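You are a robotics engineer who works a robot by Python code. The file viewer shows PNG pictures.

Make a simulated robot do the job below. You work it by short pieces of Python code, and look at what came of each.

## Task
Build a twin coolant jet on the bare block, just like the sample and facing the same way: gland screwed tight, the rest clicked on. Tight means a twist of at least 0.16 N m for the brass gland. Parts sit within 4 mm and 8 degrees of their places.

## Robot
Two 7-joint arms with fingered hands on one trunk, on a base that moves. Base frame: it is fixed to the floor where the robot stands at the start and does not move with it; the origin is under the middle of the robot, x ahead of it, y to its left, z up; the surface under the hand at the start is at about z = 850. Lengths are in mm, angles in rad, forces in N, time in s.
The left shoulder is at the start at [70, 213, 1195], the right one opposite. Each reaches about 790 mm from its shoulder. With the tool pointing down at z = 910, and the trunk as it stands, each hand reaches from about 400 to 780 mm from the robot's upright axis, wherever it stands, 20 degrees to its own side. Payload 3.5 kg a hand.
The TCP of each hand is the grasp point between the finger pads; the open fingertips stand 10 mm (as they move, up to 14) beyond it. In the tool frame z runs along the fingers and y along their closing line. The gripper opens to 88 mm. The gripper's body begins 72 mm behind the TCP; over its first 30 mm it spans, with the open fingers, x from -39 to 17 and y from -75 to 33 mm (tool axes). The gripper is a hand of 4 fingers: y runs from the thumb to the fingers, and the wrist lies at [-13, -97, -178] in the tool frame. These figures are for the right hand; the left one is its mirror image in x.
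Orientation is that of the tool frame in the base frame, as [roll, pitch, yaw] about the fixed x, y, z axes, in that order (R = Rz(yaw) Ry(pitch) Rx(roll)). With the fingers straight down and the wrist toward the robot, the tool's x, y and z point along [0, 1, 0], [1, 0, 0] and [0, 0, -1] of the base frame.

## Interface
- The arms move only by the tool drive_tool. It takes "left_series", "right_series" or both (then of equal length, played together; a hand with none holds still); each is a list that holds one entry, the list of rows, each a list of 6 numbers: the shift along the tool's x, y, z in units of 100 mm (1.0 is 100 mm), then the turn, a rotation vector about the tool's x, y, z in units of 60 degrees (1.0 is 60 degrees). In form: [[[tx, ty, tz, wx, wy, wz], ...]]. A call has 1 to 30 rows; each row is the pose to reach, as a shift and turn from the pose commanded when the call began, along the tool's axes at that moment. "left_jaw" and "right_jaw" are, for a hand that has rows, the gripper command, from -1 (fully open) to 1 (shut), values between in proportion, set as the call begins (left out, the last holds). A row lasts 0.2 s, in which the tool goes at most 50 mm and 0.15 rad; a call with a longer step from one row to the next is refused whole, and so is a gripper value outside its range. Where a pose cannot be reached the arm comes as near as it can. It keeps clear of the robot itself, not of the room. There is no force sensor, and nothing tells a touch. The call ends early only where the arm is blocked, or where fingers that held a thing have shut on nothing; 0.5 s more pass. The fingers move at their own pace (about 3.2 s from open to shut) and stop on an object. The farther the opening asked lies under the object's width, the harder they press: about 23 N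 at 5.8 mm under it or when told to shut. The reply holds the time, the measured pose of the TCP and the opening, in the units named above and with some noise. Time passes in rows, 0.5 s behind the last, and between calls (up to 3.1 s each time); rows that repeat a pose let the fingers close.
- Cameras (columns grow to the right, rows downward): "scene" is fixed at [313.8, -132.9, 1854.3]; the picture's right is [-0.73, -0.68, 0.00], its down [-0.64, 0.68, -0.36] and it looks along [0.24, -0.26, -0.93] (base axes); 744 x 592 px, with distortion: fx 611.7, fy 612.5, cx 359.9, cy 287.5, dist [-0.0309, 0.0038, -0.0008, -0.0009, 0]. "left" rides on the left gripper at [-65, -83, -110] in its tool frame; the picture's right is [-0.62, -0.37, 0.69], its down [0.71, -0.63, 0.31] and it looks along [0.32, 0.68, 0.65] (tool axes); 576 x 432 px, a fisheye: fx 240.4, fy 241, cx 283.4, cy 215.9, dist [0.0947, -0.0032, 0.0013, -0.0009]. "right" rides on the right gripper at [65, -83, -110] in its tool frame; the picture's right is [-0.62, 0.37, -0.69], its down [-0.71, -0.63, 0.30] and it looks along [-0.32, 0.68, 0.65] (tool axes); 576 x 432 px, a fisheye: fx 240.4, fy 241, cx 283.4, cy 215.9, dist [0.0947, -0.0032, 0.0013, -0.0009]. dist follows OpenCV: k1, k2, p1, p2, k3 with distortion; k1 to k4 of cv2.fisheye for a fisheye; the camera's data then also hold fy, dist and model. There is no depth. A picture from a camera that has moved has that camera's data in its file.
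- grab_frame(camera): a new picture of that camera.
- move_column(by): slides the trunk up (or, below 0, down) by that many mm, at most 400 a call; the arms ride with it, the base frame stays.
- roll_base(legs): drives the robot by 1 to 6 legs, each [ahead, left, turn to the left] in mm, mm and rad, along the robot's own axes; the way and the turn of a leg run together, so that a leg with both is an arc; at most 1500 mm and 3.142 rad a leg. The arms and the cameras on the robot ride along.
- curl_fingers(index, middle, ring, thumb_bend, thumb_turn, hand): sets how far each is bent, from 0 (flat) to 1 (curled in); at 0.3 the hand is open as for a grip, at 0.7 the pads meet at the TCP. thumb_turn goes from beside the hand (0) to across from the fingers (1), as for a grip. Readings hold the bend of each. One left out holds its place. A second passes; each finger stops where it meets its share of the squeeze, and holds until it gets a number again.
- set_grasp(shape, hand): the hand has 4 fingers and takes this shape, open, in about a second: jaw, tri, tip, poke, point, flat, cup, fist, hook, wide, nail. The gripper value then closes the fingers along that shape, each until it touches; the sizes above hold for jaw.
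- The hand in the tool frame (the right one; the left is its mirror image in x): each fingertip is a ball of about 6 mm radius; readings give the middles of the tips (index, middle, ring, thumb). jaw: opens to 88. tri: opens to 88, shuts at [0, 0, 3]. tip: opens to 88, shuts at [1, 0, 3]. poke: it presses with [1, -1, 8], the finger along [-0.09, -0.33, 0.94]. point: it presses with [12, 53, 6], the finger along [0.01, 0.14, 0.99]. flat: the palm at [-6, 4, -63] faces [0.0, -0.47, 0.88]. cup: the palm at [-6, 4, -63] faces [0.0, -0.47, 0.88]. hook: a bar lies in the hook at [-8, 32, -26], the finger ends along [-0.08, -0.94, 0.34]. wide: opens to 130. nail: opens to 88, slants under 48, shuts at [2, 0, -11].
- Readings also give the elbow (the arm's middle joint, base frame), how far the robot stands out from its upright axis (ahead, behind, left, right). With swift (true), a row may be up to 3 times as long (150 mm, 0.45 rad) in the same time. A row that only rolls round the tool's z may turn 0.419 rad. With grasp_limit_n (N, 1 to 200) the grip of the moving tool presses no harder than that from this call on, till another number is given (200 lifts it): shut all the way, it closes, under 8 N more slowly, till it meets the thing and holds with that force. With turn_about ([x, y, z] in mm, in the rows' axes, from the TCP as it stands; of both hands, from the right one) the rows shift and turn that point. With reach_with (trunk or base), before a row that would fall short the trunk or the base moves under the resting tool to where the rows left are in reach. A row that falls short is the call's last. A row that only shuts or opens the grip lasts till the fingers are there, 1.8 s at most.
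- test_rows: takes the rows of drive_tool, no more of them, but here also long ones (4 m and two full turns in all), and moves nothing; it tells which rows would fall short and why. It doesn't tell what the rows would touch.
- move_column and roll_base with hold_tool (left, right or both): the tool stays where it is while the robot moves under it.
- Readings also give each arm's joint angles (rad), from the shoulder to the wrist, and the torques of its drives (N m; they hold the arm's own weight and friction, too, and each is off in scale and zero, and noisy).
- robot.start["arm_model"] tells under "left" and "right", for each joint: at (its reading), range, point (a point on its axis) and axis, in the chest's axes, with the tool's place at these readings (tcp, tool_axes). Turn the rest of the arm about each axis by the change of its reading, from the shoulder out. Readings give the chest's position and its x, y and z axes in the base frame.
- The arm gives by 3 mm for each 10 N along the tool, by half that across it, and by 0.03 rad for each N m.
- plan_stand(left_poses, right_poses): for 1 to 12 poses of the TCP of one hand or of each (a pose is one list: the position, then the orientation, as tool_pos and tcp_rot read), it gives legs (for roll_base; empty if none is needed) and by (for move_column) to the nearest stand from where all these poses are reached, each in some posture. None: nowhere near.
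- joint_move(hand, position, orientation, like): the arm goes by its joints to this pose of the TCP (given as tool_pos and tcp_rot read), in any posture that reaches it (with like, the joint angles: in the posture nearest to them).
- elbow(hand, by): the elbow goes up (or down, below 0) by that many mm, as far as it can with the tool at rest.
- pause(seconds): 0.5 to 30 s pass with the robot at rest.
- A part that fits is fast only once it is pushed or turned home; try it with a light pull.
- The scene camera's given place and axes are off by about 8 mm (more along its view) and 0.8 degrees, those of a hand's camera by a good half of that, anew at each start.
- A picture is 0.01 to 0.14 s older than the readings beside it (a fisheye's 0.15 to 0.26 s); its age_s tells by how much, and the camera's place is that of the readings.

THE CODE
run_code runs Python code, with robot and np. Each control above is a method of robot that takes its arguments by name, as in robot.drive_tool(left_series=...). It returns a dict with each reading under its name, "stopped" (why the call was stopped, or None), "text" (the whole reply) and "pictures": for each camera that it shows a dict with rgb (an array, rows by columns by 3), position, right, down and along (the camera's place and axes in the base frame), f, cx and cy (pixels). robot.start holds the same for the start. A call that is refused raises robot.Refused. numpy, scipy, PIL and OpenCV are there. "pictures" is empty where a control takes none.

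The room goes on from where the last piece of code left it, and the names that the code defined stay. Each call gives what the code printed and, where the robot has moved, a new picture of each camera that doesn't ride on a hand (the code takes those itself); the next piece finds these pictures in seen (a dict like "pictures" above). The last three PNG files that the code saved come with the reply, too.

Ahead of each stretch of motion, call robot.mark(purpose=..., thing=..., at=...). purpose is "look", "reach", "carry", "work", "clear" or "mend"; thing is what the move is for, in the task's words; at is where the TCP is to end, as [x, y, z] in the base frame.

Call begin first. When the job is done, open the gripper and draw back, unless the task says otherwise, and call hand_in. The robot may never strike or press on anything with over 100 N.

Request:
begin()

```text
The code runs in /workdir/runs/start0.
t: 0.0
left_tool_pos: [550.5, -37.5, 1160.3]
left_tcp_rot: [-3.14, -0.003, 1.572]
left_finger_gap: 87.5
left_shape: jaw
left_bend: [0.3, 0.3, 0.3, 0.3, 0.97]
left_fingertips: [[-5.5, 49.1, 1.6], [8.4, 49.5, 2.8], [23.7, 50.0, -0.1], [0.5, -48.8, 1.1]]
left_joint angles: [2.487, -0.12, 0.941, 1.386, 0.958, -0.377, -0.031]
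left_joint torques: [12.53, 5.24, 2.63, -4.52, -0.04, 0.43, 0.08]
left_elbow: [258.1, 155.0, 1411.6]
right_tool_pos: [371.8, -429.4, 1174.8]
right_tcp_rot: [-3.139, -0.002, 1.57]
right_finger_gap: 87.6
right_shape: jaw
right_bend: [0.3, 0.3, 0.3, 0.3, 0.97]
right_fingertips: [[4.9, 49.2, 2.3], [-8.7, 50.2, 2.9], [-23.4, 50.6, 0.1], [-0.3, -50.6, 1.0]]
right_joint angles: [2.787, -0.065, -1.304, 2.047, -1.105, -0.401, -0.431]
right_joint torques: [6.92, -4.27, -2.2, -3.62, -0.37, 0.4, 0.03]
right_elbow: [180.6, -220.9, 1469.6]
trunk travel left (down, up): [-758.0, 82.0]
robot x, y, heading: [-3.1, -2.9, -0.002]
stands out: [615.0, 265.0, 270.0, 490.0]
chest position: [1.9, -2.5, 1194.7]
chest axes: [[1.0, 0.0, -0.0026], [0.0, 1.0, 0.0013], [0.0026, -0.0013, 1.0]]
at 0 s; pictures: scene
```

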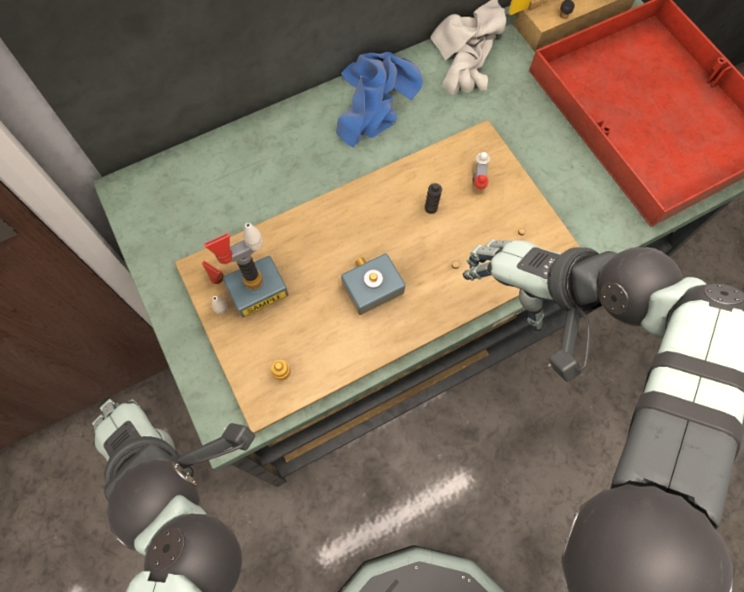

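```python
import cv2, json
from PIL import Image
print(robot.start.keys())
print(robot.start['arm_model'])
S=robot.start['pictures']['scene']
print({k:v for k,v in S.items() if k!='rgb'})
def save(im,name): Image.fromarray(np.ascontiguousarray(im)).save(name)
def crop(p,x0,y0,x1,y1,s,name):
    im=p['rgb'] if isinstance(p,dict) else p
    c=cv2.resize(im[y0:y1,x0:x1],None,fx=s,fy=s,interpolation=cv2.INTER_CUBIC)
    save(c,name)
crop(S,170,110,580,430,3,'a.png')
L0=robot.grab_frame(camera='left')['pictures']['left']
R0=robot.grab_frame(camera='right')['pictures']['right']
crop(L0,0,0,576,432,2,'l.png');crop(R0,0,0,576,432,2,'r.png')
print({k:v for k,v in L0.items() if k!='rgb'})
print({k:v for k,v in R0.items() if k!='rgb'})
```

```text
dict_keys(['stopped', 'text', 't', 'left_tool_pos', 'left_tcp_rot', 'left_finger_gap', 'left_shape', 'left_bend', 'left_fingertips', 'left_joint angles', 'left_joint torques', 'left_elbow', 'right_tool_pos', 'right_tcp_rot', 'right_finger_gap', 'right_shape', 'right_bend', 'right_fingertips', 'right_joint angles', 'right_joint torques', 'right_elbow', 'trunk travel left (down, up)', 'robot x, y, heading', 'stands out', 'chest position', 'chest axes', 'pictures', 'arm_model'])
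{'left': {'at': [2.48744, -0.11973, 0.94073, 1.38649, 0.95749, -0.37734, -0.03176], 'range': [[-1.15192, 2.96706], [-0.40143, 2.56563], [-2.56563, 2.56563], [0.03491, 2.51327], [-1.46608, 1.46608], [-2.00713, 2.00713], [-3.00197, 3.00197]], 'point': [[66.9, 147.0, 0.1], [66.9, 214.5, 0.0], [120.2, 204.0, 70.0], [256.4, 156.4, 220.6], [385.1, -22.5, 183.1], [447.0, -21.7, 145.7], [480.3, -21.7, 101.9]], 'axis': [[0.0, -1.0, 0.0013], [-0.7952, 0.0008, 0.6064], [-0.602, 0.1183, -0.7897], [0.6852, 0.5843, -0.4348], [0.5167, 0.0308, 0.8556], [0.0254, -0.9995, 0.0207], [-0.6052, 0.0011, 0.7961]], 'slides': [False, False, False, False, False, False, False], 'tcp': [544.6, -34.5, -31.7], 'tool_axes': [[-0.0002, 1.0, -0.0015], [1.0, 0.0002, 0.0043], [0.0043, -0.0015, -1.0]]}, 'right': {'at': [2.78677, -0.06405, -1.30411, 2.04657, -1.10427, -0.40177, -0.4311], 'range': [[-1.15192, 2.96706], [-0.40143, 2.56563], [-2.56563, 2.56563], [0.03491, 2.51327], [-1.46608, 1.46608], [-2.00713, 2.00713], [-3.00197, 3.00197]], 'point': [[66.9, -143.8, 0.5], [66.9, -211.3, 0.6], [97.4, -205.5, 83.5], [176.2, -219.9, 276.1], [206.6, -427.2, 198.4], [267.3, -439.1, 161.0], [300.6, -439.1, 117.2]], 'axis': [[0.0, -1.0, 0.0013], [0.9386, -0.0005, -0.345], [0.3443, 0.0653, 0.9366], [0.8996, 0.2624, -0.349], [-0.4291, 0.383, -0.8181], [-0.3323, -0.9091, -0.2513], [0.6052, -0.0012, -0.7961]], 'slides': [False, False, False, False, False, False, False], 'tcp': [365.0, -426.8, -16.4], 'tool_axes': [[-0.0003, 1.0, -0.0018], [1.0, 0.0003, 0.0042], [0.0042, -0.0018, -1.0]]}}
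{'position': array([ 313.8, -132.9, 1854.3]), 'right': array([-0.7313, -0.6821,  0.    ]), 'down': array([-0.6366,  0.6825, -0.3589]), 'along': array([ 0.2448, -0.2625, -0.9334]), 'f': 611.7, 'cx': 359.9, 'cy': 287.5, 'fy': 612.5, 'dist': array([-0.0309,  0.0038, -0.0008, -0.0009,  0.    ]), 'model': 'radial', 'age_s': 0.027}
{'position': array([ 468.6, -103.2, 1270.8]), 'right': array([-0.3698, -0.62  , -0.692 ]), 'down': array([-0.6299,  0.7148, -0.3039]), 'along': array([ 0.6831,  0.3235, -0.6548]), 'f': 240.4, 'cx': 283.4, 'cy': 215.9, 'fy': 241.0, 'dist': array([ 0.0947, -0.0032,  0.0013, -0.0009]), 'model': 'fisheye', 'age_s': 0.165}
{'position': array([ 288.9, -365.6, 1284.2]), 'right': array([ 0.3695, -0.6208,  0.6914]), 'down': array([-0.6291, -0.7148, -0.3057]), 'along': array([ 0.684 , -0.3221, -0.6547]), 'f': 240.4, 'cx': 283.4, 'cy': 215.9, 'fy': 241.0, 'dist': array([ 0.0947, -0.0032,  0.0013, -0.0009]), 'model': 'fisheye', 'age_s': 0.215}
at 0 s; pictures: a.png, l.png, r.png
```

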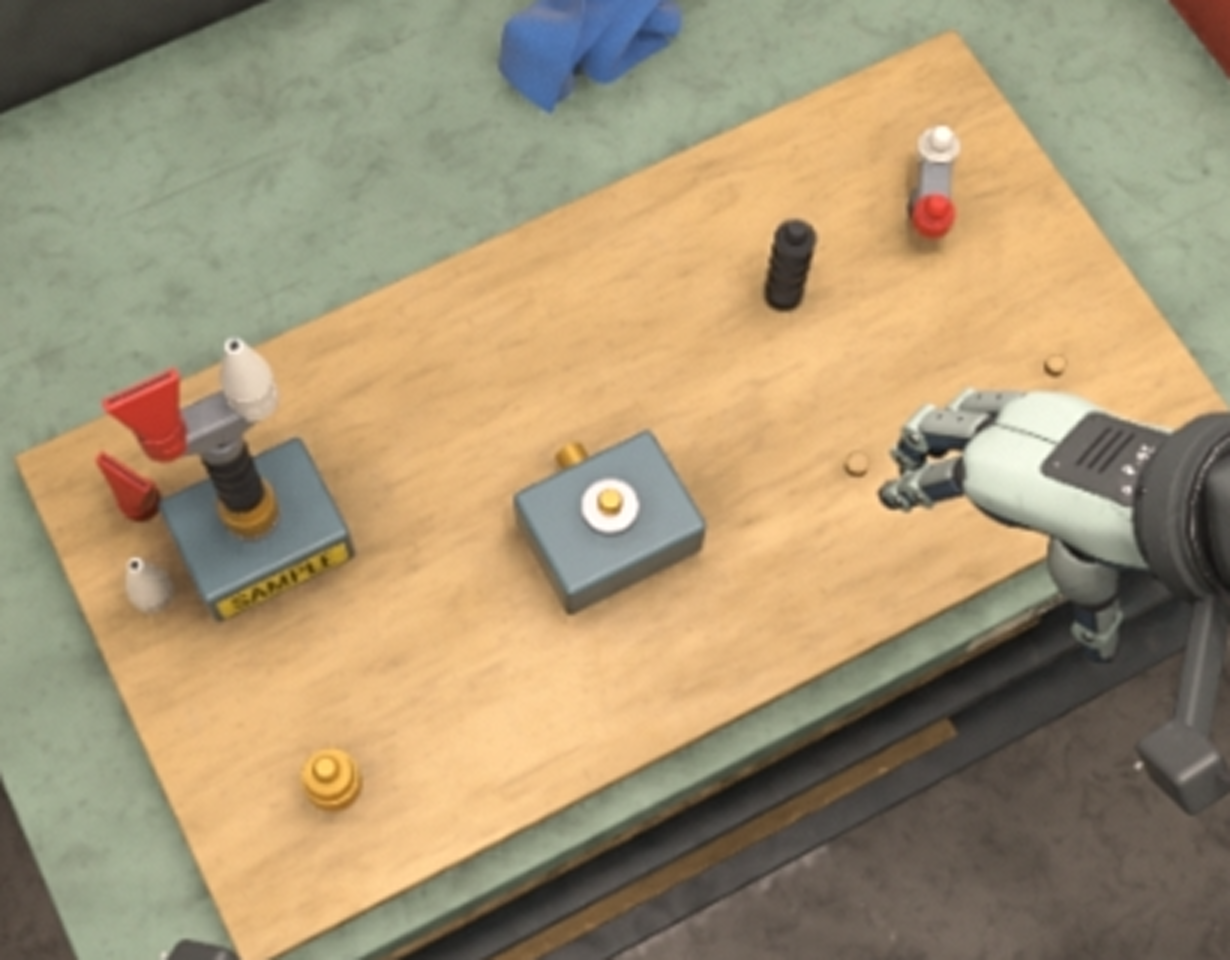

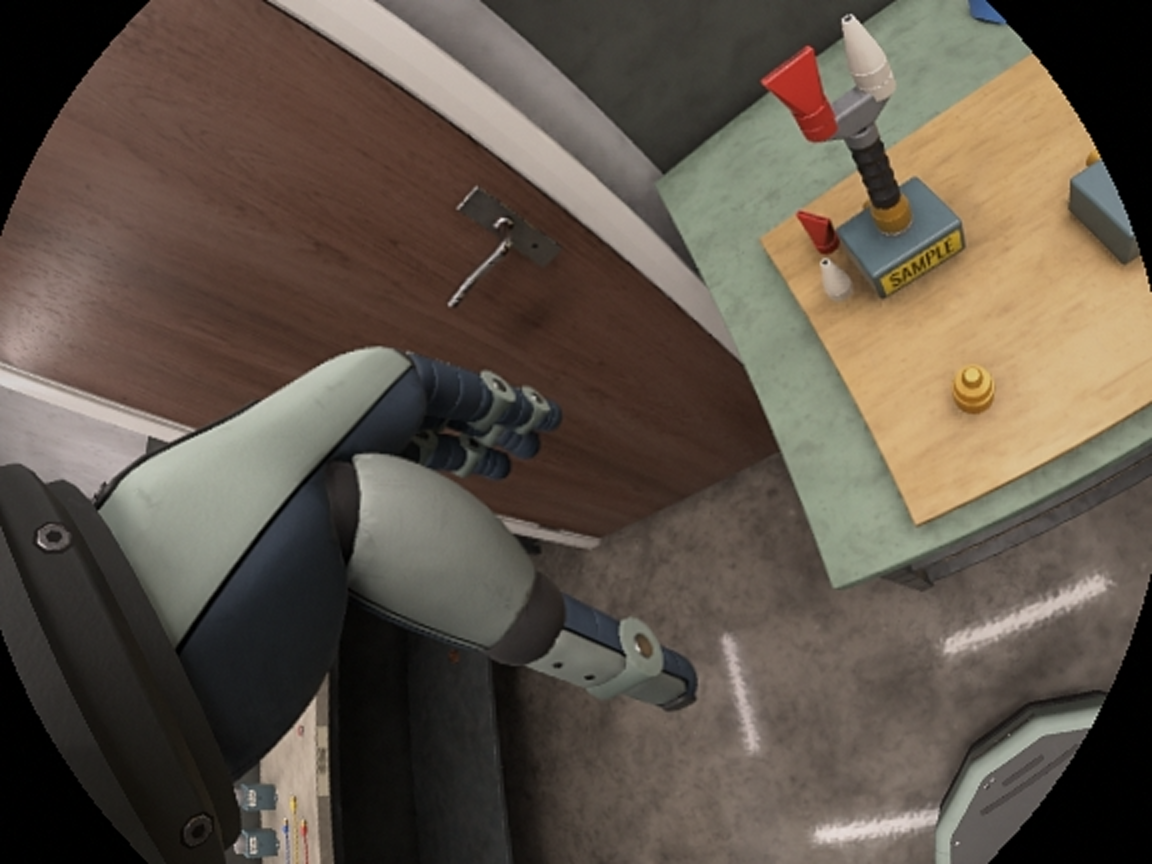

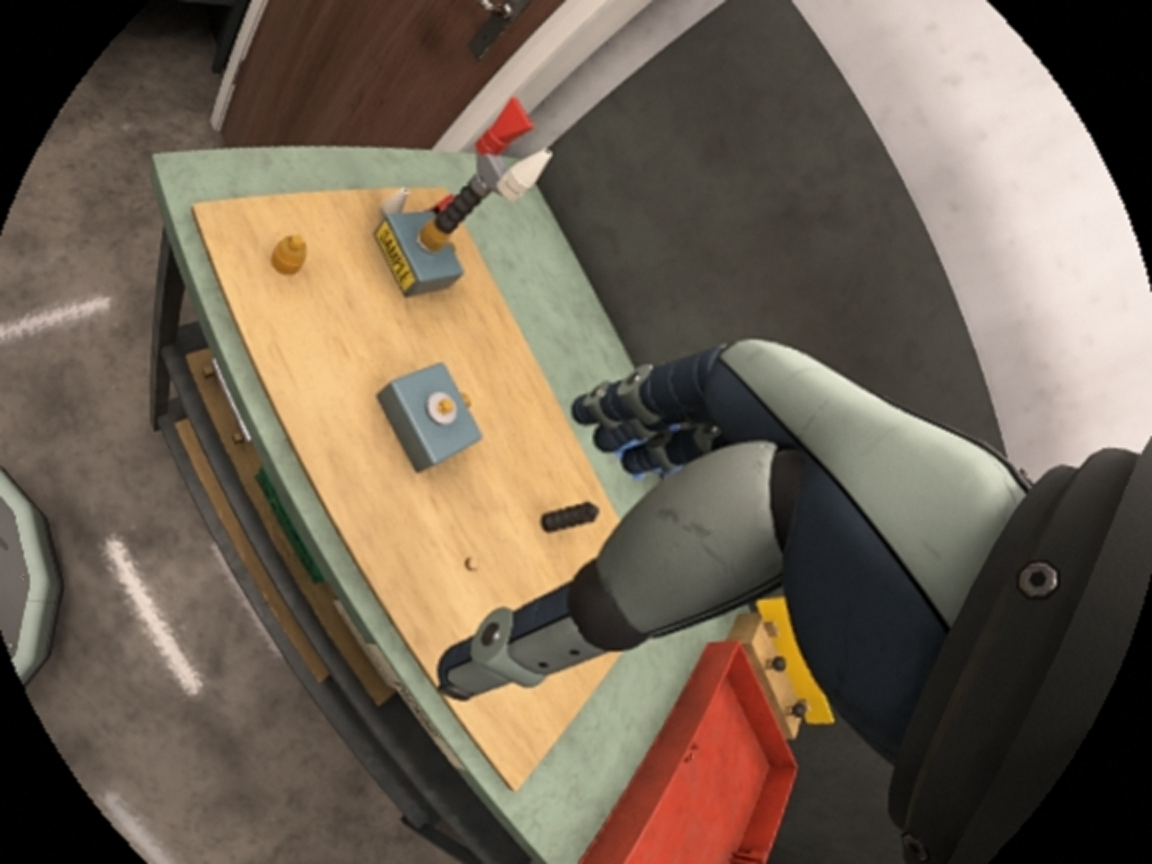

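```python
from scipy.spatial.transform import Rotation as Rot
np.set_printoptions(precision=2,suppress=True,linewidth=160)
def Kmat(p): return np.array([[p['f'],0,p['cx']],[0,p.get('fy',p['f']),p['cy']],[0,0,1.]])
def camR(p):
    M=np.array([p['right'],p['down'],p['along']],float).T
    u,s,vt=np.linalg.svd(M); return u@vt
def ray(p,u,v):
    pt=np.array([[[u,v]]],float)
    if p['model']=='fisheye': n=cv2.fisheye.undistortPoints(pt,Kmat(p),np.array(p['dist'],float))[0,0]
    else: n=cv2.undistortPoints(pt,Kmat(p),np.array(p['dist'],float))[0,0]
    d=camR(p)@np.array([n[0],n[1],1.]); return np.array(p['position'],float),d/np.linalg.norm(d)
def proj(p,X):
    X=np.atleast_2d(np.array(X,float)); c=(X-p['position'])@camR(p)
    k=np.array(p['dist'],float)
    if p['model']=='fisheye':
        r=np.hypot(c[:,0],c[:,1]); th=np.arctan2(r,c[:,2]); td=th*(1+k[0]*th**2+k[1]*th**4+k[2]*th**6+k[3]*th**8)
        s=td/np.maximum(r,1e-9)
        o=np.stack([p['f']*c[:,0]*s+p['cx'],p['fy']*c[:,1]*s+p['cy']],1)
    else:
        o=cv2.projectPoints(c,np.zeros(3),np.zeros(3),Kmat(p),k)[0][:,0]
    return o
def onz(p,u,v,z):
    o,d=ray(p,u,v); return o+d*(z-o[2])/d[2]
def tri(*obs):
    A=np.zeros((3,3));b=np.zeros(3);rs=[]
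    for p,u,v in obs:
        o,d=ray(p,u,v);M=np.eye(3)-np.outer(d,d);A+=M;b+=M@o;rs.append((o,M))
    X=np.linalg.solve(A,b); return X,[round(float(np.linalg.norm(M@(X-o))),1) for o,M in rs]
def grab(cam,n=6):
    ps=[robot.grab_frame(camera=cam)['pictures'][cam] for i in range(n)]
    p=dict(ps[-1]); p['rgb']=np.mean([q['rgb'].astype(float) for q in ps],0).round().astype(np.uint8)
    for k in ['position','right','down','along']: p[k]=np.mean([q[k] for q in ps],0)
    return p
def gcrop(p,x0,y0,x1,y1,s,name=None,step=10,pts=None,gamma=1.0):
    im=p['rgb']
    if gamma!=1: im=(255*(im/255.)**gamma).astype(np.uint8)
    c=cv2.resize(im[y0:y1,x0:x1],None,fx=s,fy=s,interpolation=cv2.INTER_CUBIC).copy()
    for x in range((x0//step+1)*step,x1,step):
        X=int((x-x0+.5)*s); cv2.line(c,(X,0),(X,8),(255,255,0),1); cv2.putText(c,str(x),(X-12,20),0,0.38,(255,255,0),1)
    for y in range((y0//step+1)*step,y1,step):
        Y=int((y-y0+.5)*s); cv2.line(c,(0,Y),(8,Y),(255,255,0),1); cv2.putText(c,str(y),(10,Y+4),0,0.38,(255,255,0),1)
    if pts is not None:
        for u,v in pts: cv2.circle(c,(int((u-x0+.5)*s),int((v-y0+.5)*s)),1,(0,255,0),-1)
    if name: save(c,name)
    return c
S0=grab('scene');L0=grab('left');R0=grab('right')
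print(robot.grab_frame(camera='left')['text'])
gcrop(S0,190,210,300,325,9,'a.png')
gcrop(L0,370,0,500,160,7,'l.png')
gcrop(R0,175,40,290,160,8,'r.png')
```

```text
taken
at 0 s; pictures: a.png, l.png, r.png
```

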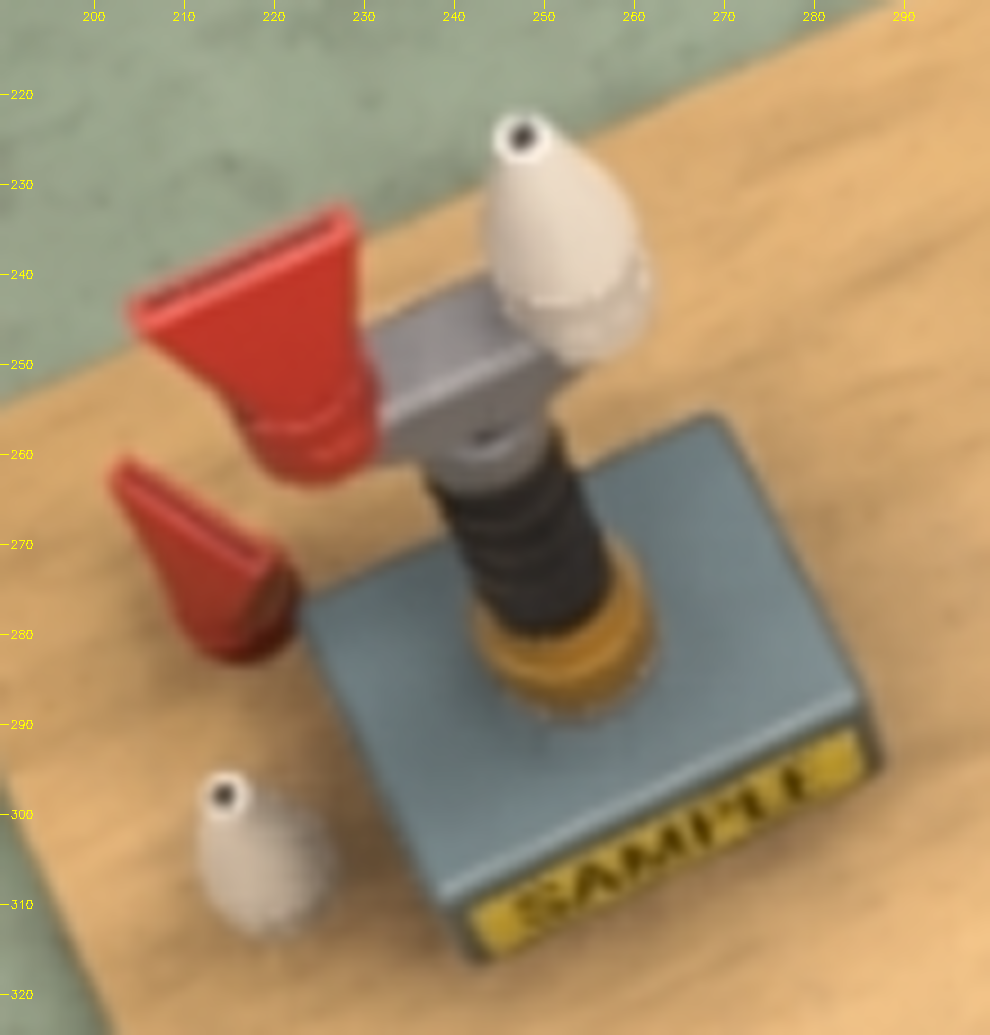

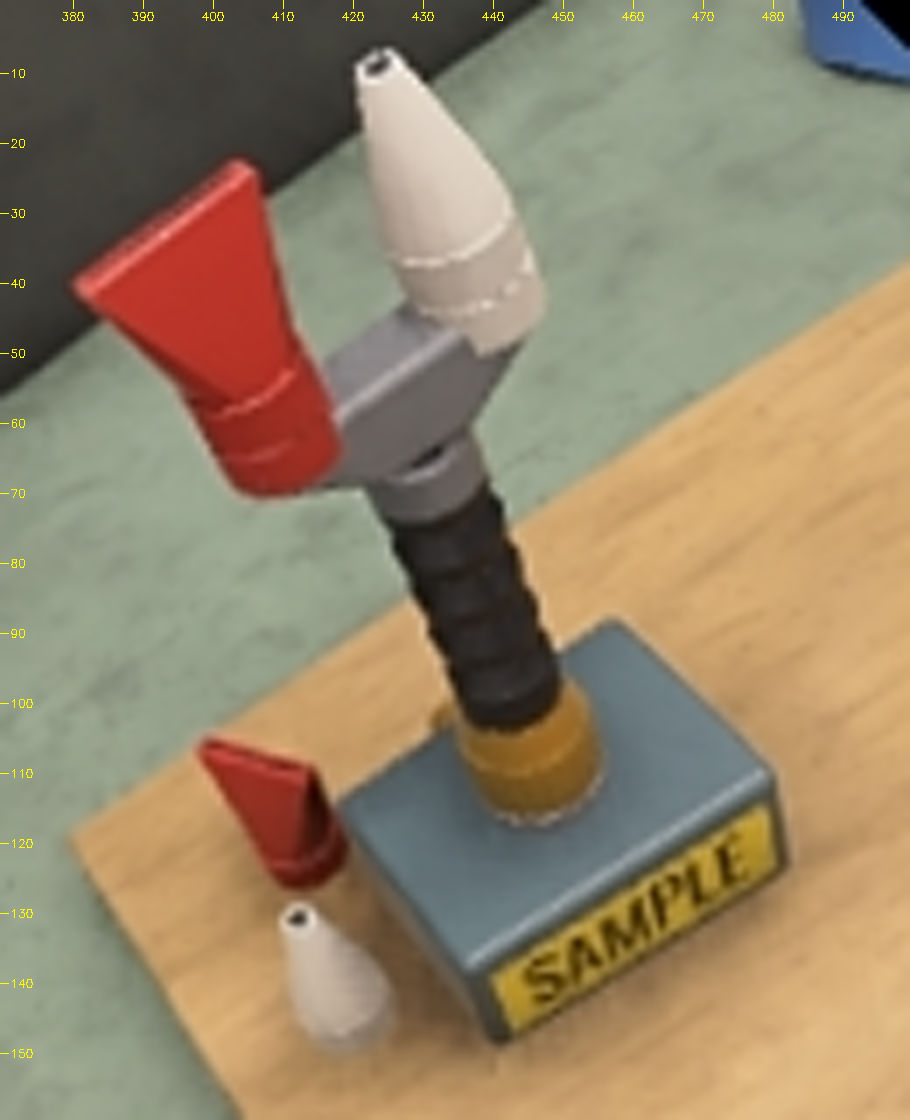

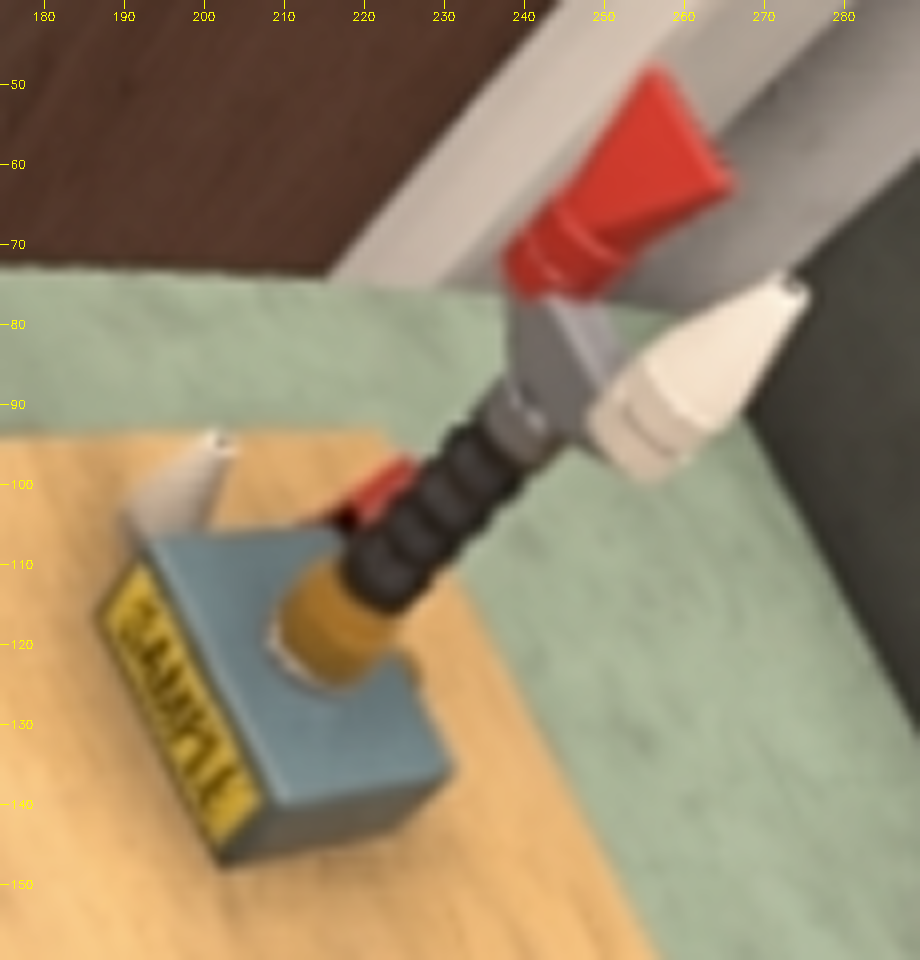

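```python
def sheet(ims,name,cols=3):
    h=max(i.shape[0] for i in ims);w=max(i.shape[1] for i in ims)
    rows=(len(ims)+cols-1)//cols
    o=np.zeros((h*rows,w*cols,3),np.uint8)
    for k,i in enumerate(ims): o[(k//cols)*h:(k//cols)*h+i.shape[0],(k%cols)*w:(k%cols)*w+i.shape[1]]=i
    save(o,name)
sheet([gcrop(S0,335,245,410,320,8),gcrop(S0,420,145,495,220,8,gamma=0.7),gcrop(S0,262,350,299,387,16,step=5),gcrop(S0,445,210,530,285,7)],'a.png',2)
sheet([gcrop(L0,466,174,506,214,15,step=5),gcrop(L0,520,65,576,140,8),gcrop(R0,125,108,165,148,15,step=5),gcrop(R0,180,172,255,247,8)],'l.png',2)
gcrop(R0,225,235,315,300,11,'r.png',gamma=0.7)
```

```text
at 0 s; pictures: a.png, l.png, r.png
```

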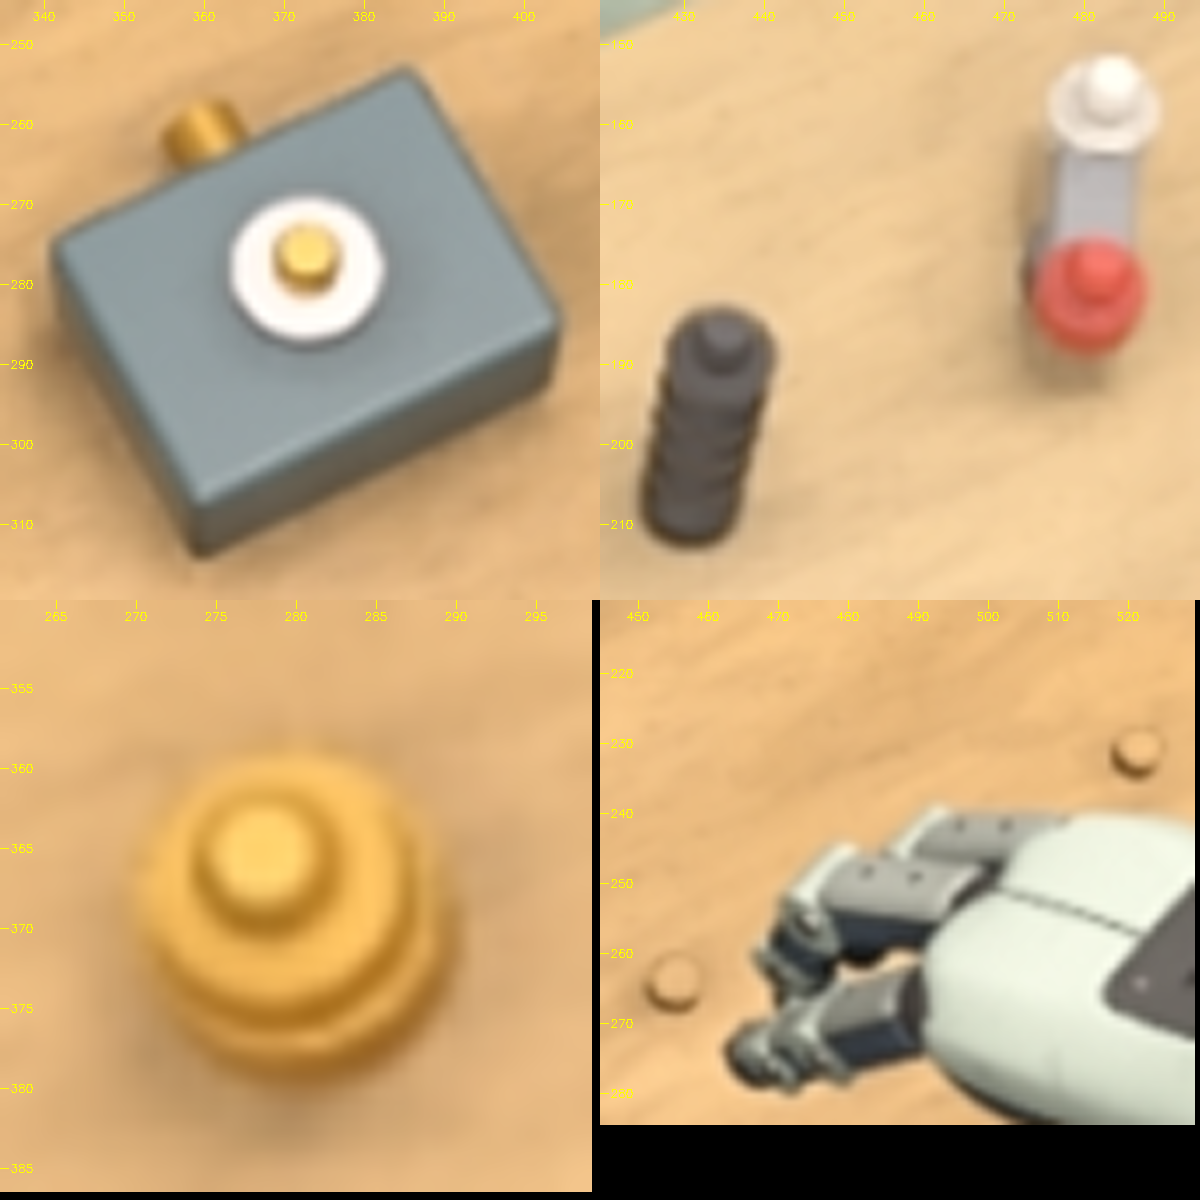

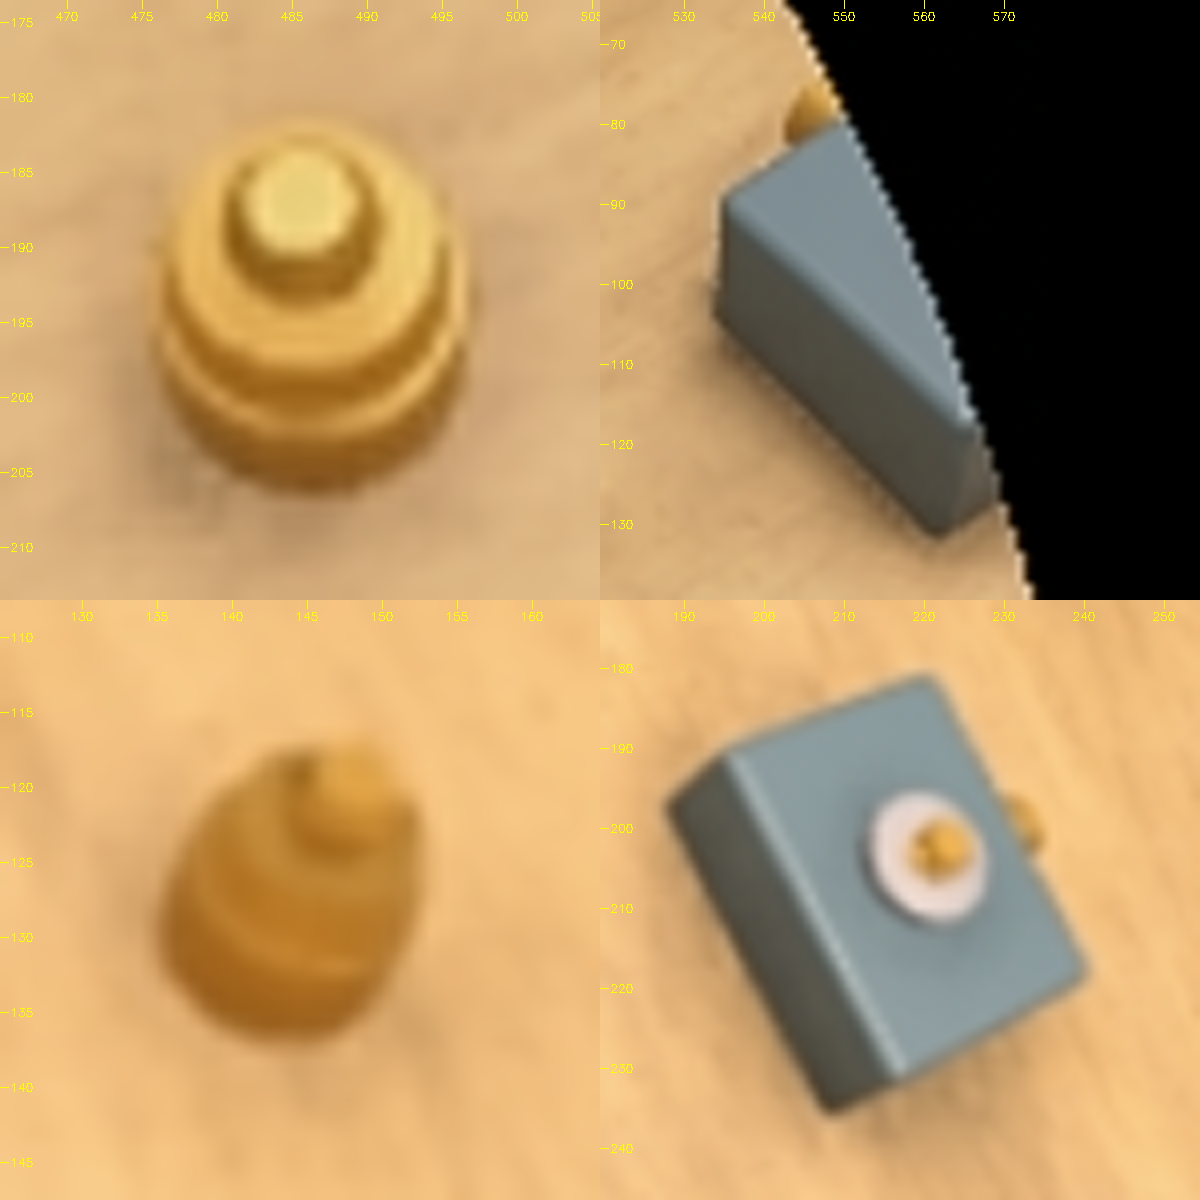

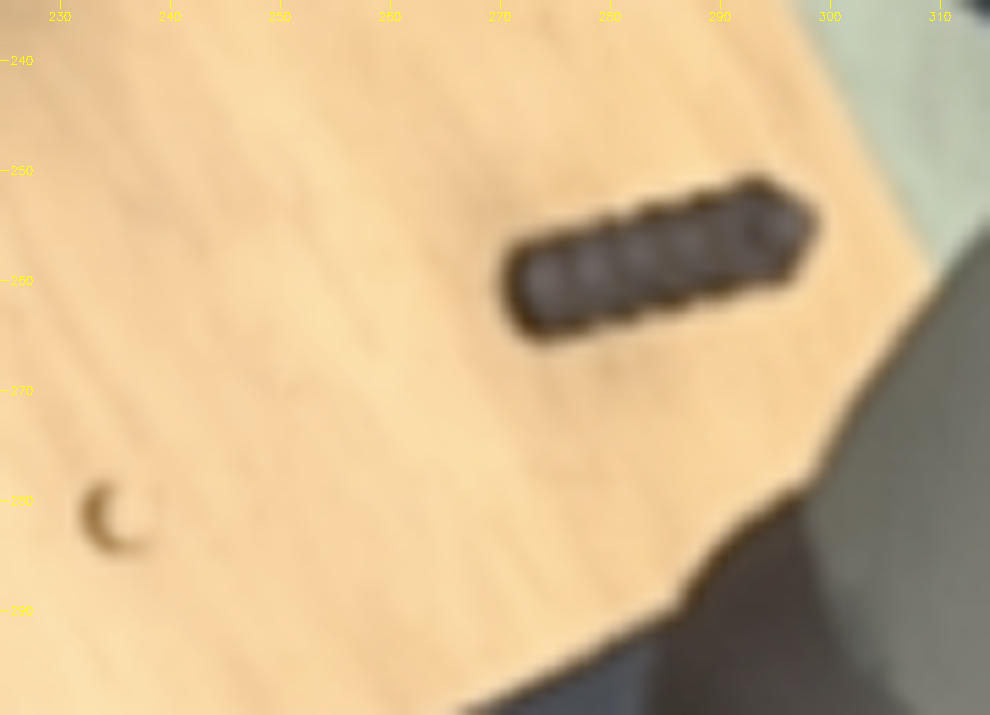

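```python
obs={
'sw':{'S0':(247.5,224.7),'L0':(423.5,8.8),'R0':(273.5,75.3)},
'w':{'S0':(214.4,297.7),'L0':(412.1,130.5),'R0':(202.0,94.6)},
'sFL':{'S0':(238.7,309.2),'L0':(436.6,137.8),'R0':(192.6,106.8)},
'sFR':{'S0':(285.3,286.4),'L0':(479.8,109.2),'R0':(209.5,139.8)},
'sBR':{'S0':(268.8,255.3),'L0':(457.4,87.6),'R0':(231.1,135.8)},
'sBL':{'S0':(222.6,276.7),'L0':(417.6,114.5)},
'srL':{'S0':(204.3,244.5),'L0':(380.5,40.5),'R0':(256.4,47.3)},
'srR':{'S0':(228.6,233.2),'L0':(405.2,22.6),'R0':(266.4,62.9)},
'rA':{'S0':(202.3,261.5),'L0':(398.1,105.6)},
'rB':{'S0':(219.7,271.9),'L0':(414.5,109.2)},
'g':{'S0':(278.1,365.3),'L0':(485.5,186.8),'R0':(148.2,119.4)},
'stud':{'S0':(372.9,276.0),'R0':(222.9,202.1)},
'bBL':{'S0':(341.0,275.1),'L0':(535.0,89.3),'R0':(221.0,180.6)},
'bFL':{'S0':(359.3,307.4),'L0':(565.5,118),'R0':(195.1,190.6)},
'bFR':{'S0':(404.8,284.3),'R0':(216.6,231.3)},
'bBR':{'S0':(385.5,252.6),'R0':(240.8,218)},
}
P={'S0':S0,'L0':L0,'R0':R0}
for k,o in obs.items(): print(k,*tri(*[(P[c],*uv) for c,uv in o.items()]))
def cc(p,u,v,r=12,s=12,**k): return gcrop(p,u-r,v-r,u+r,v+r,s,step=5,**k)
sheet([cc(S0,176,263),cc(S0,252,432),cc(S0,488,121),cc(S0,95,181),cc(L0,381,119),cc(L0,459,261),cc(L0,418,293),cc(L0,329,91),cc(R0,222,93),cc(R0,97,102),cc(R0,257,394),cc(R0,77,78)],'a.png',4)
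```

```text
sw [ 690.   -305.45 1100.7 ] [2.8, 3.4, 1.0]
w [ 718.28 -220.04  930.43] [2.7, 4.8, 2.2]
sFL [ 678.56 -233.59  922.26] [2.9, 4.8, 2.1]
sFR [ 652.52 -312.38  921.65] [3.6, 5.1, 1.9]
sBR [ 711.18 -332.45  922.47] [2.8, 4.4, 2.0]
sBL [ 733.76 -251.54  932.54] [2.8, 2.8]
srL [ 710.39 -244.73 1101.03] [2.4, 3.5, 1.6]
srR [ 699.32 -279.3  1100.52] [2.4, 3.0, 0.7]
rA [ 772.54 -245.96  942.45] [2.1, 2.1]
rB [ 738.41 -252.95  942.71] [2.3, 2.3]
g [ 569.22 -213.74  919.08] [5.2, 5.3, 0.3]
stud [ 550.38 -416.84  944.74] [0.5, 0.5]
bBL [ 600.94 -389.16  921.2 ] [4.7, 4.9, 0.6]
bFL [ 541.2  -369.41  918.54] [4.8, 4.2, 0.7]
bFR [ 505.37 -443.9   934.88] [1.0, 1.0]
bBR [ 566.94 -465.43  930.46] [1.3, 1.3]
at 0 s; pictures: a.png
```

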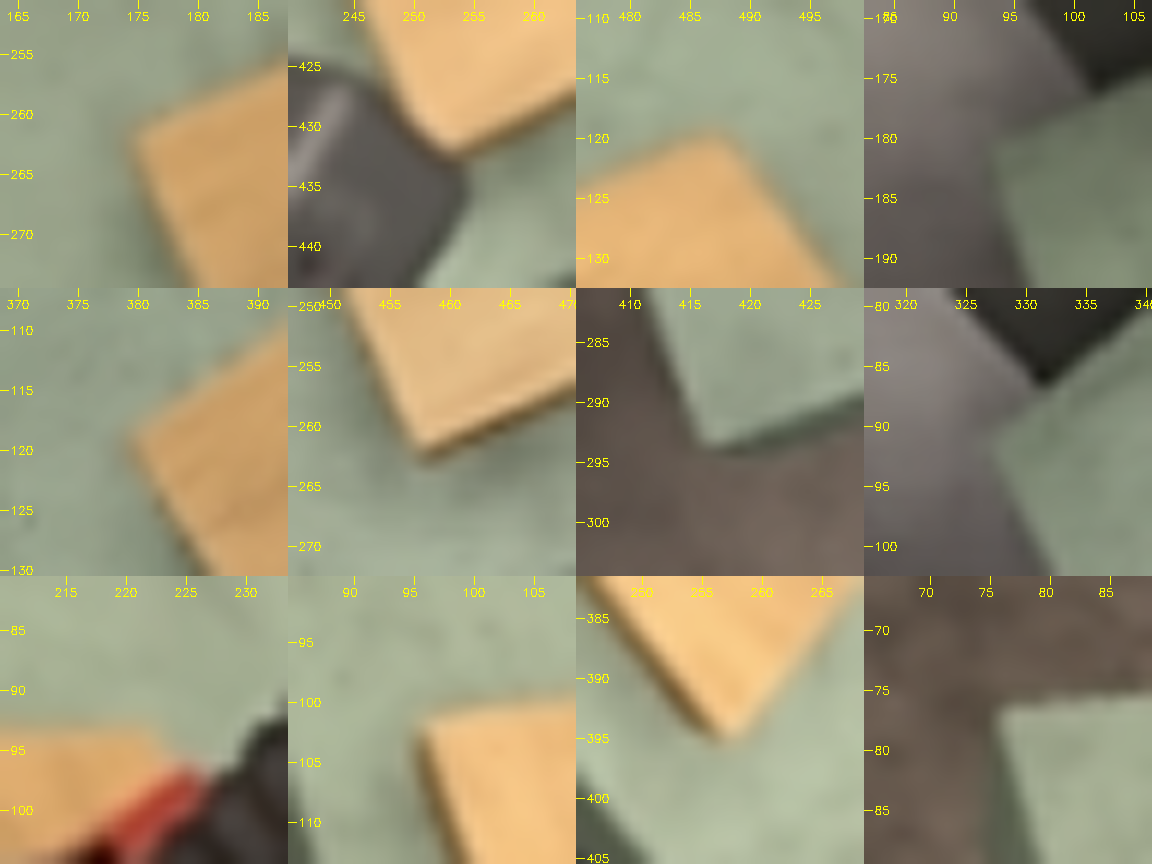

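```python
st=robot.start
def Rm(rpy): return Rot.from_euler('xyz',rpy).as_matrix()
def tips(r,h): return np.array(r[h+'_tool_pos'])+np.array(r[h+'_fingertips'])@Rm(r[h+'_tcp_rot']).T
def ballpts(p,C,r=6,n=24):
    d=C-p['position'];d/=np.linalg.norm(d);a=np.cross(d,[0,0.3,1]);a/=np.linalg.norm(a);b=np.cross(d,a)
    t=np.linspace(0,2*np.pi,n,endpoint=False)
    return proj(p,C+r*(np.outer(np.cos(t),a)+np.outer(np.sin(t),b)))
def tp(p,r,h): return np.vstack([ballpts(p,c) for c in tips(r,h)])
sheet([gcrop(L0,225,180,295,250,8,pts=tp(L0,st,'left')),gcrop(L0,295,300,365,370,8,pts=tp(L0,st,'left')),gcrop(R0,275,180,345,250,8,pts=tp(R0,st,'right')),gcrop(R0,205,295,275,365,8,pts=tp(R0,st,'right'))],'a.png',2)
sheet([gcrop(S0,450,230,560,340,6,pts=tp(S0,st,'right')),gcrop(S0,80,385,190,495,6,pts=tp(S0,st,'left'))],'l.png',2)
```

```text
at 0 s; pictures: a.png, l.png
```

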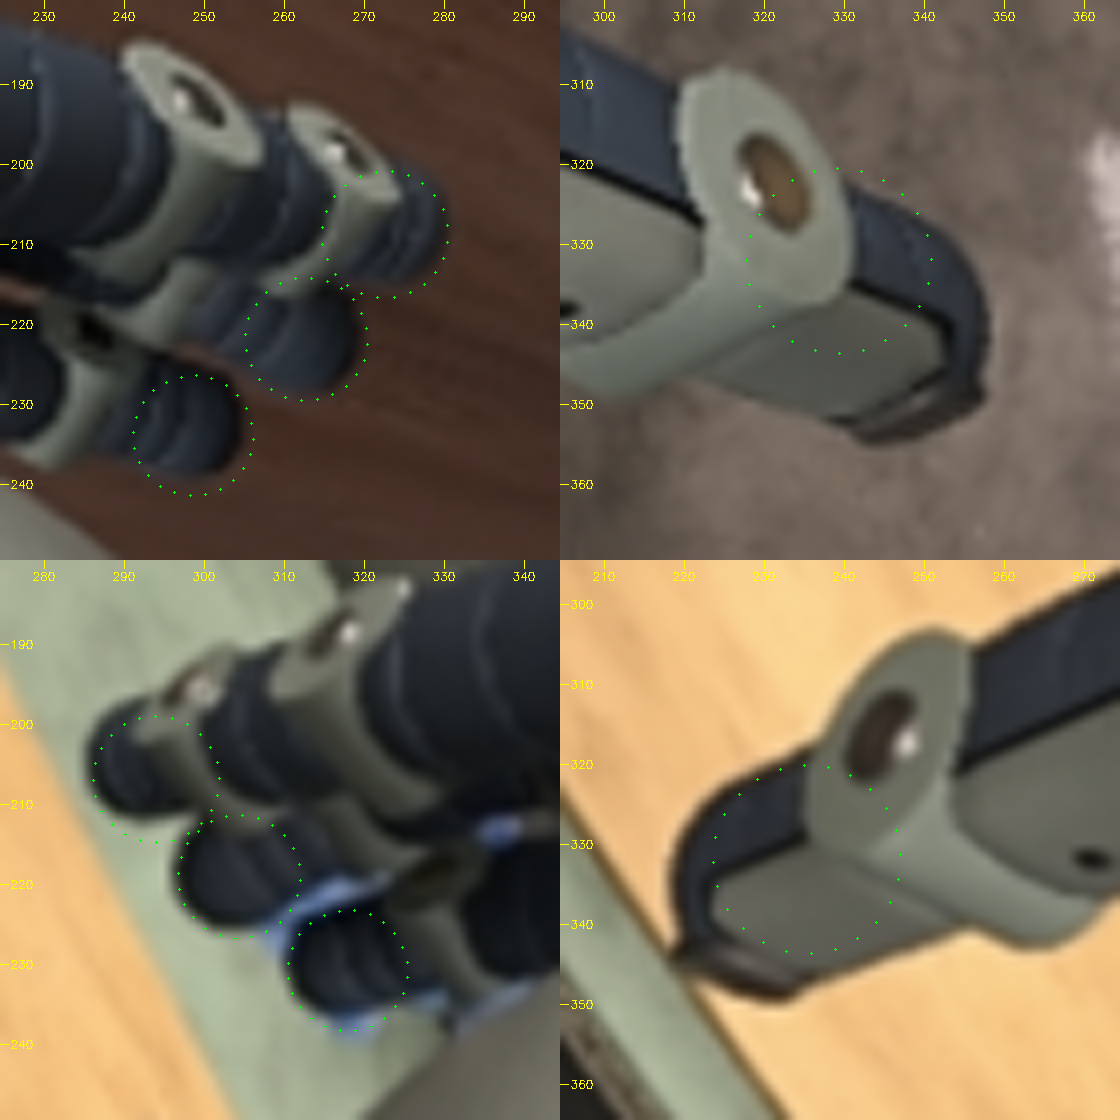

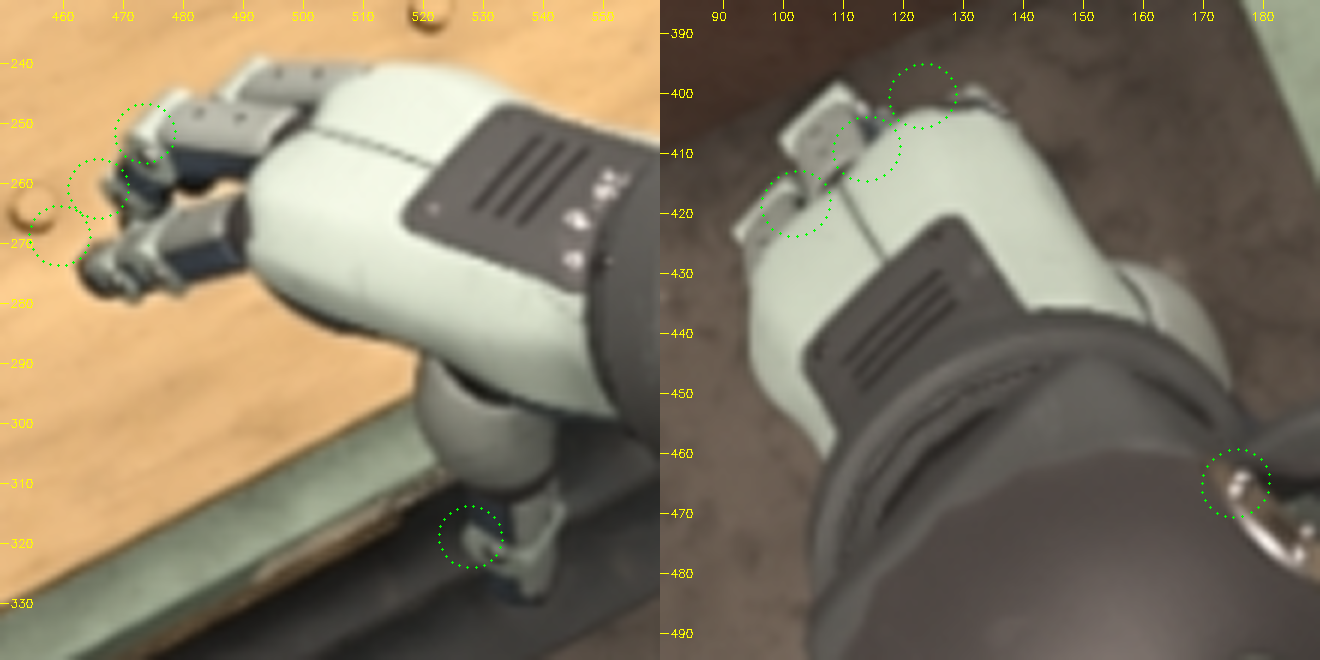

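```python
from scipy.optimize import least_squares
obs.update({
'BL':{'S0':(174.6,261.6),'L0':(379.3,119.0),'R0':(222.3,93.2)},
'FL':{'S0':(252.7,432.3),'L0':(457.6,262.0),'R0':(96.0,101.7)},
'tBL':{'S0':(92.8,180.5),'L0':(327.0,90.7)},
'tFL':{'L0':(416,293.3),'R0':(75.8,76.7)},
'BR':{'S0':(487.6,119.2)},'FR':{'R0':(257.5,395.5)},
'hose':{'S0':(435.0,186.4),'R0':(297,255)},
'peg1':{'S0':(455.2,263.8),'R0':(236,281.2)},
})
CAL={'S':np.zeros(6),'L':np.zeros(6),'R':np.zeros(6)}
def cal(p,d):
    q=dict(p);R=camR(p);q['position']=np.array(p['position'])+R@d[:3];R2=R@Rot.from_rotvec(np.radians(d[3:])).as_matrix()
    q['right'],q['down'],q['along']=R2.T;return q
def C(n): return cal(P[n],CAL[n[0]])
nomR=np.array([[5,49,2],[-9,50,3],[-23,50,0],[0,-50,1.]]);nomL=nomR*[-1,1,1]
def toolpts(r,h,pts): return np.array(r[h+'_tool_pos'])+np.array(pts)@Rm(r[h+'_tcp_rot']).T
tr=toolpts(st,'right',nomR);tl=toolpts(st,'left',nomL)
known=[('S0',tr[0],(467.5,274),1.2),('R0',tr[0],(292.8,204.5),1.5),('R0',tr[1],(303.7,218.3),1.5),('R0',tr[2],(317.7,229.5),1.5),
('L0',tl[0],(273,207.3),1.5),('L0',tl[1],(262.3,221.3),1.5),('L0',tl[2],(247.3,231.7),1.5)]
samez=[['sFL','sFR','sBR','sBL','bBL','bFL','bFR','bBR'],['BL','FL','BR','FR'],['tBL','tFL'],['srL','srR'],['rA','rB']]
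X={}
def BA(extra=None,verbose=True):
    names=list(obs)
    for k in names:
        if k not in X:
            o=obs[k]
            X[k]=tri(*[(C(c),*uv) for c,uv in o.items()])[0] if len(o)>1 else onz(C(list(o)[0]),*list(o.values())[0],885)
    x0=np.concatenate([CAL['S'],CAL['L'],CAL['R']]+[X[k] for k in names])
    def f(x,rep=False):
        c={'S':x[:6],'L':x[6:12],'R':x[12:18]};Q={n:cal(P[n],c[n[0]]) for n in P};Y=dict(zip(names,x[18:].reshape(-1,3)))
        r=[c['S']/[5,5,9,.5,.5,.5],c['L']/[2.5,2.5,3.5,.3,.3,.3],c['R']/[2.5,2.5,3.5,.3,.3,.3]]
        for k in names:
            e=[(proj(Q[n],Y[k])[0]-uv) for n,uv in obs[k].items()]
            r+= [i/0.5 for i in e]
            if rep: print(k,Y[k],np.round([np.linalg.norm(i) for i in e],1))
        for n,Pt,uv,s in known: r.append((proj(Q[n],Pt)[0]-uv)/s)
        for g in samez:
            z=np.array([Y[k][2] for k in g]); r.append((z-z.mean())/0.3)
        if extra: r+=extra(Y)
        return np.concatenate(r)
    s=least_squares(f,x0,loss='soft_l1');x=s.x
    CAL['S'],CAL['L'],CAL['R']=x[:6],x[6:12],x[12:18]
    X.update(dict(zip(names,x[18:].reshape(-1,3))))
    if verbose: f(x,True)
    print(CAL,s.cost)
BA()
def ang(a,b): d=X[b]-X[a]; return round(np.degrees(np.arctan2(d[1],d[0])),1),round(np.linalg.norm(d),1)
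for a,b in [('sFL','sFR'),('sBL','sBR'),('sFL','sBL'),('sFR','sBR'),('bFL','bFR'),('bBL','bBR'),('bFL','bBL'),('bFR','bBR'),('FL','FR'),('BL','BR'),('FL','BL'),('FR','BR'),('srL','srR'),('srL','sw'),('rA','rB')]: print(a,b,ang(a,b))
```

```text
sw [ 702.68 -307.13 1092.56] [0.  0.1 0.2]
w [ 733.53 -219.75  915.69] [0.  0.2 0.3]
sFL [ 692.57 -233.81  907.54] [0.3 0.1 0.6]
sFR [ 665.52 -314.49  907.55] [0.  0.4 0.6]
sBR [ 726.23 -335.19  907.54] [0.2 0.2 0.3]
sBL [ 754.73 -254.73  907.52] [0.2 0.3]
srL [ 724.28 -245.3  1092.41] [0.4 0.2 0.3]
srR [ 712.18 -280.39 1092.35] [0.1 0.4 0.4]
rA [ 796.38 -249.16  916.12] [0.  0.1]
rB [ 760.8  -256.68  916.13] [0.2 0.2]
g [ 578.68 -213.15  907.49] [0.4 0.2 0.2]
stud [ 567.74 -422.81  922.19] [0. 0.]
bBL [ 612.27 -392.81  907.56] [0.4 0.3 0.1]
bFL [ 550.01 -371.64  907.51] [0.3 0.2 0.3]
bFR [ 522.53 -452.23  907.53] [0.2 0.3]
bBR [ 584.82 -473.54  907.53] [0.1 0.1]
BL [ 855.8  -221.62  869.61] [0.1 0.2 0.5]
FL [ 540.55 -112.31  869.57] [0.3 0.3 0.6]
tBL [1104.28 -226.45  856.78] [0.1 0.2]
tFL [549.32 -31.03 856.77] [0.1 0.1]
BR [ 640.66 -832.81  869.59] [0.]
FR [ 327.76 -722.82  869.59] [0.]
hose [ 595.67 -609.55  944.91] [0.1 0.1]
peg1 [ 490.39 -551.53  876.45] [0.1 0.1]
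{'S': array([-7.03, -2.53,  1.15,  0.2 , -0.14,  0.06]), 'L': array([ 0.58, -0.3 ,  3.32, -0.53, -0.17,  0.02]), 'R': array([ 0.62,  0.65,  2.94, -0.18,  0.11,  0.08])} 11.66929024130657
sFL sFR (np.float64(-108.5), np.float64(85.1))
sBL sBR (np.float64(-109.5), np.float64(85.4))
sFL sBL (np.float64(-18.6), np.float64(65.6))
sFR sBR (np.float64(-18.8), np.float64(64.1))
bFL bFR (np.float64(-108.8), np.float64(85.1))
bBL bBR (np.float64(-108.8), np.float64(85.3))
bFL bBL (np.float64(-18.8), np.float64(65.8))
bFR bBR (np.float64(-18.9), np.float64(65.8))
FL FR (np.float64(-109.2), np.float64(646.5))
BL BR (np.float64(-109.4), np.float64(648.0))
FL BL (np.float64(-19.1), np.float64(333.7))
FR BR (np.float64(-19.4), np.float64(331.7))
srL srR (np.float64(-109.0), np.float64(37.1))
srL sw (np.float64(-109.3), np.float64(65.5))
rA rB (np.float64(-168.1), np.float64(36.4))
at 0 s; pictures: none, as the robot has not moved
```

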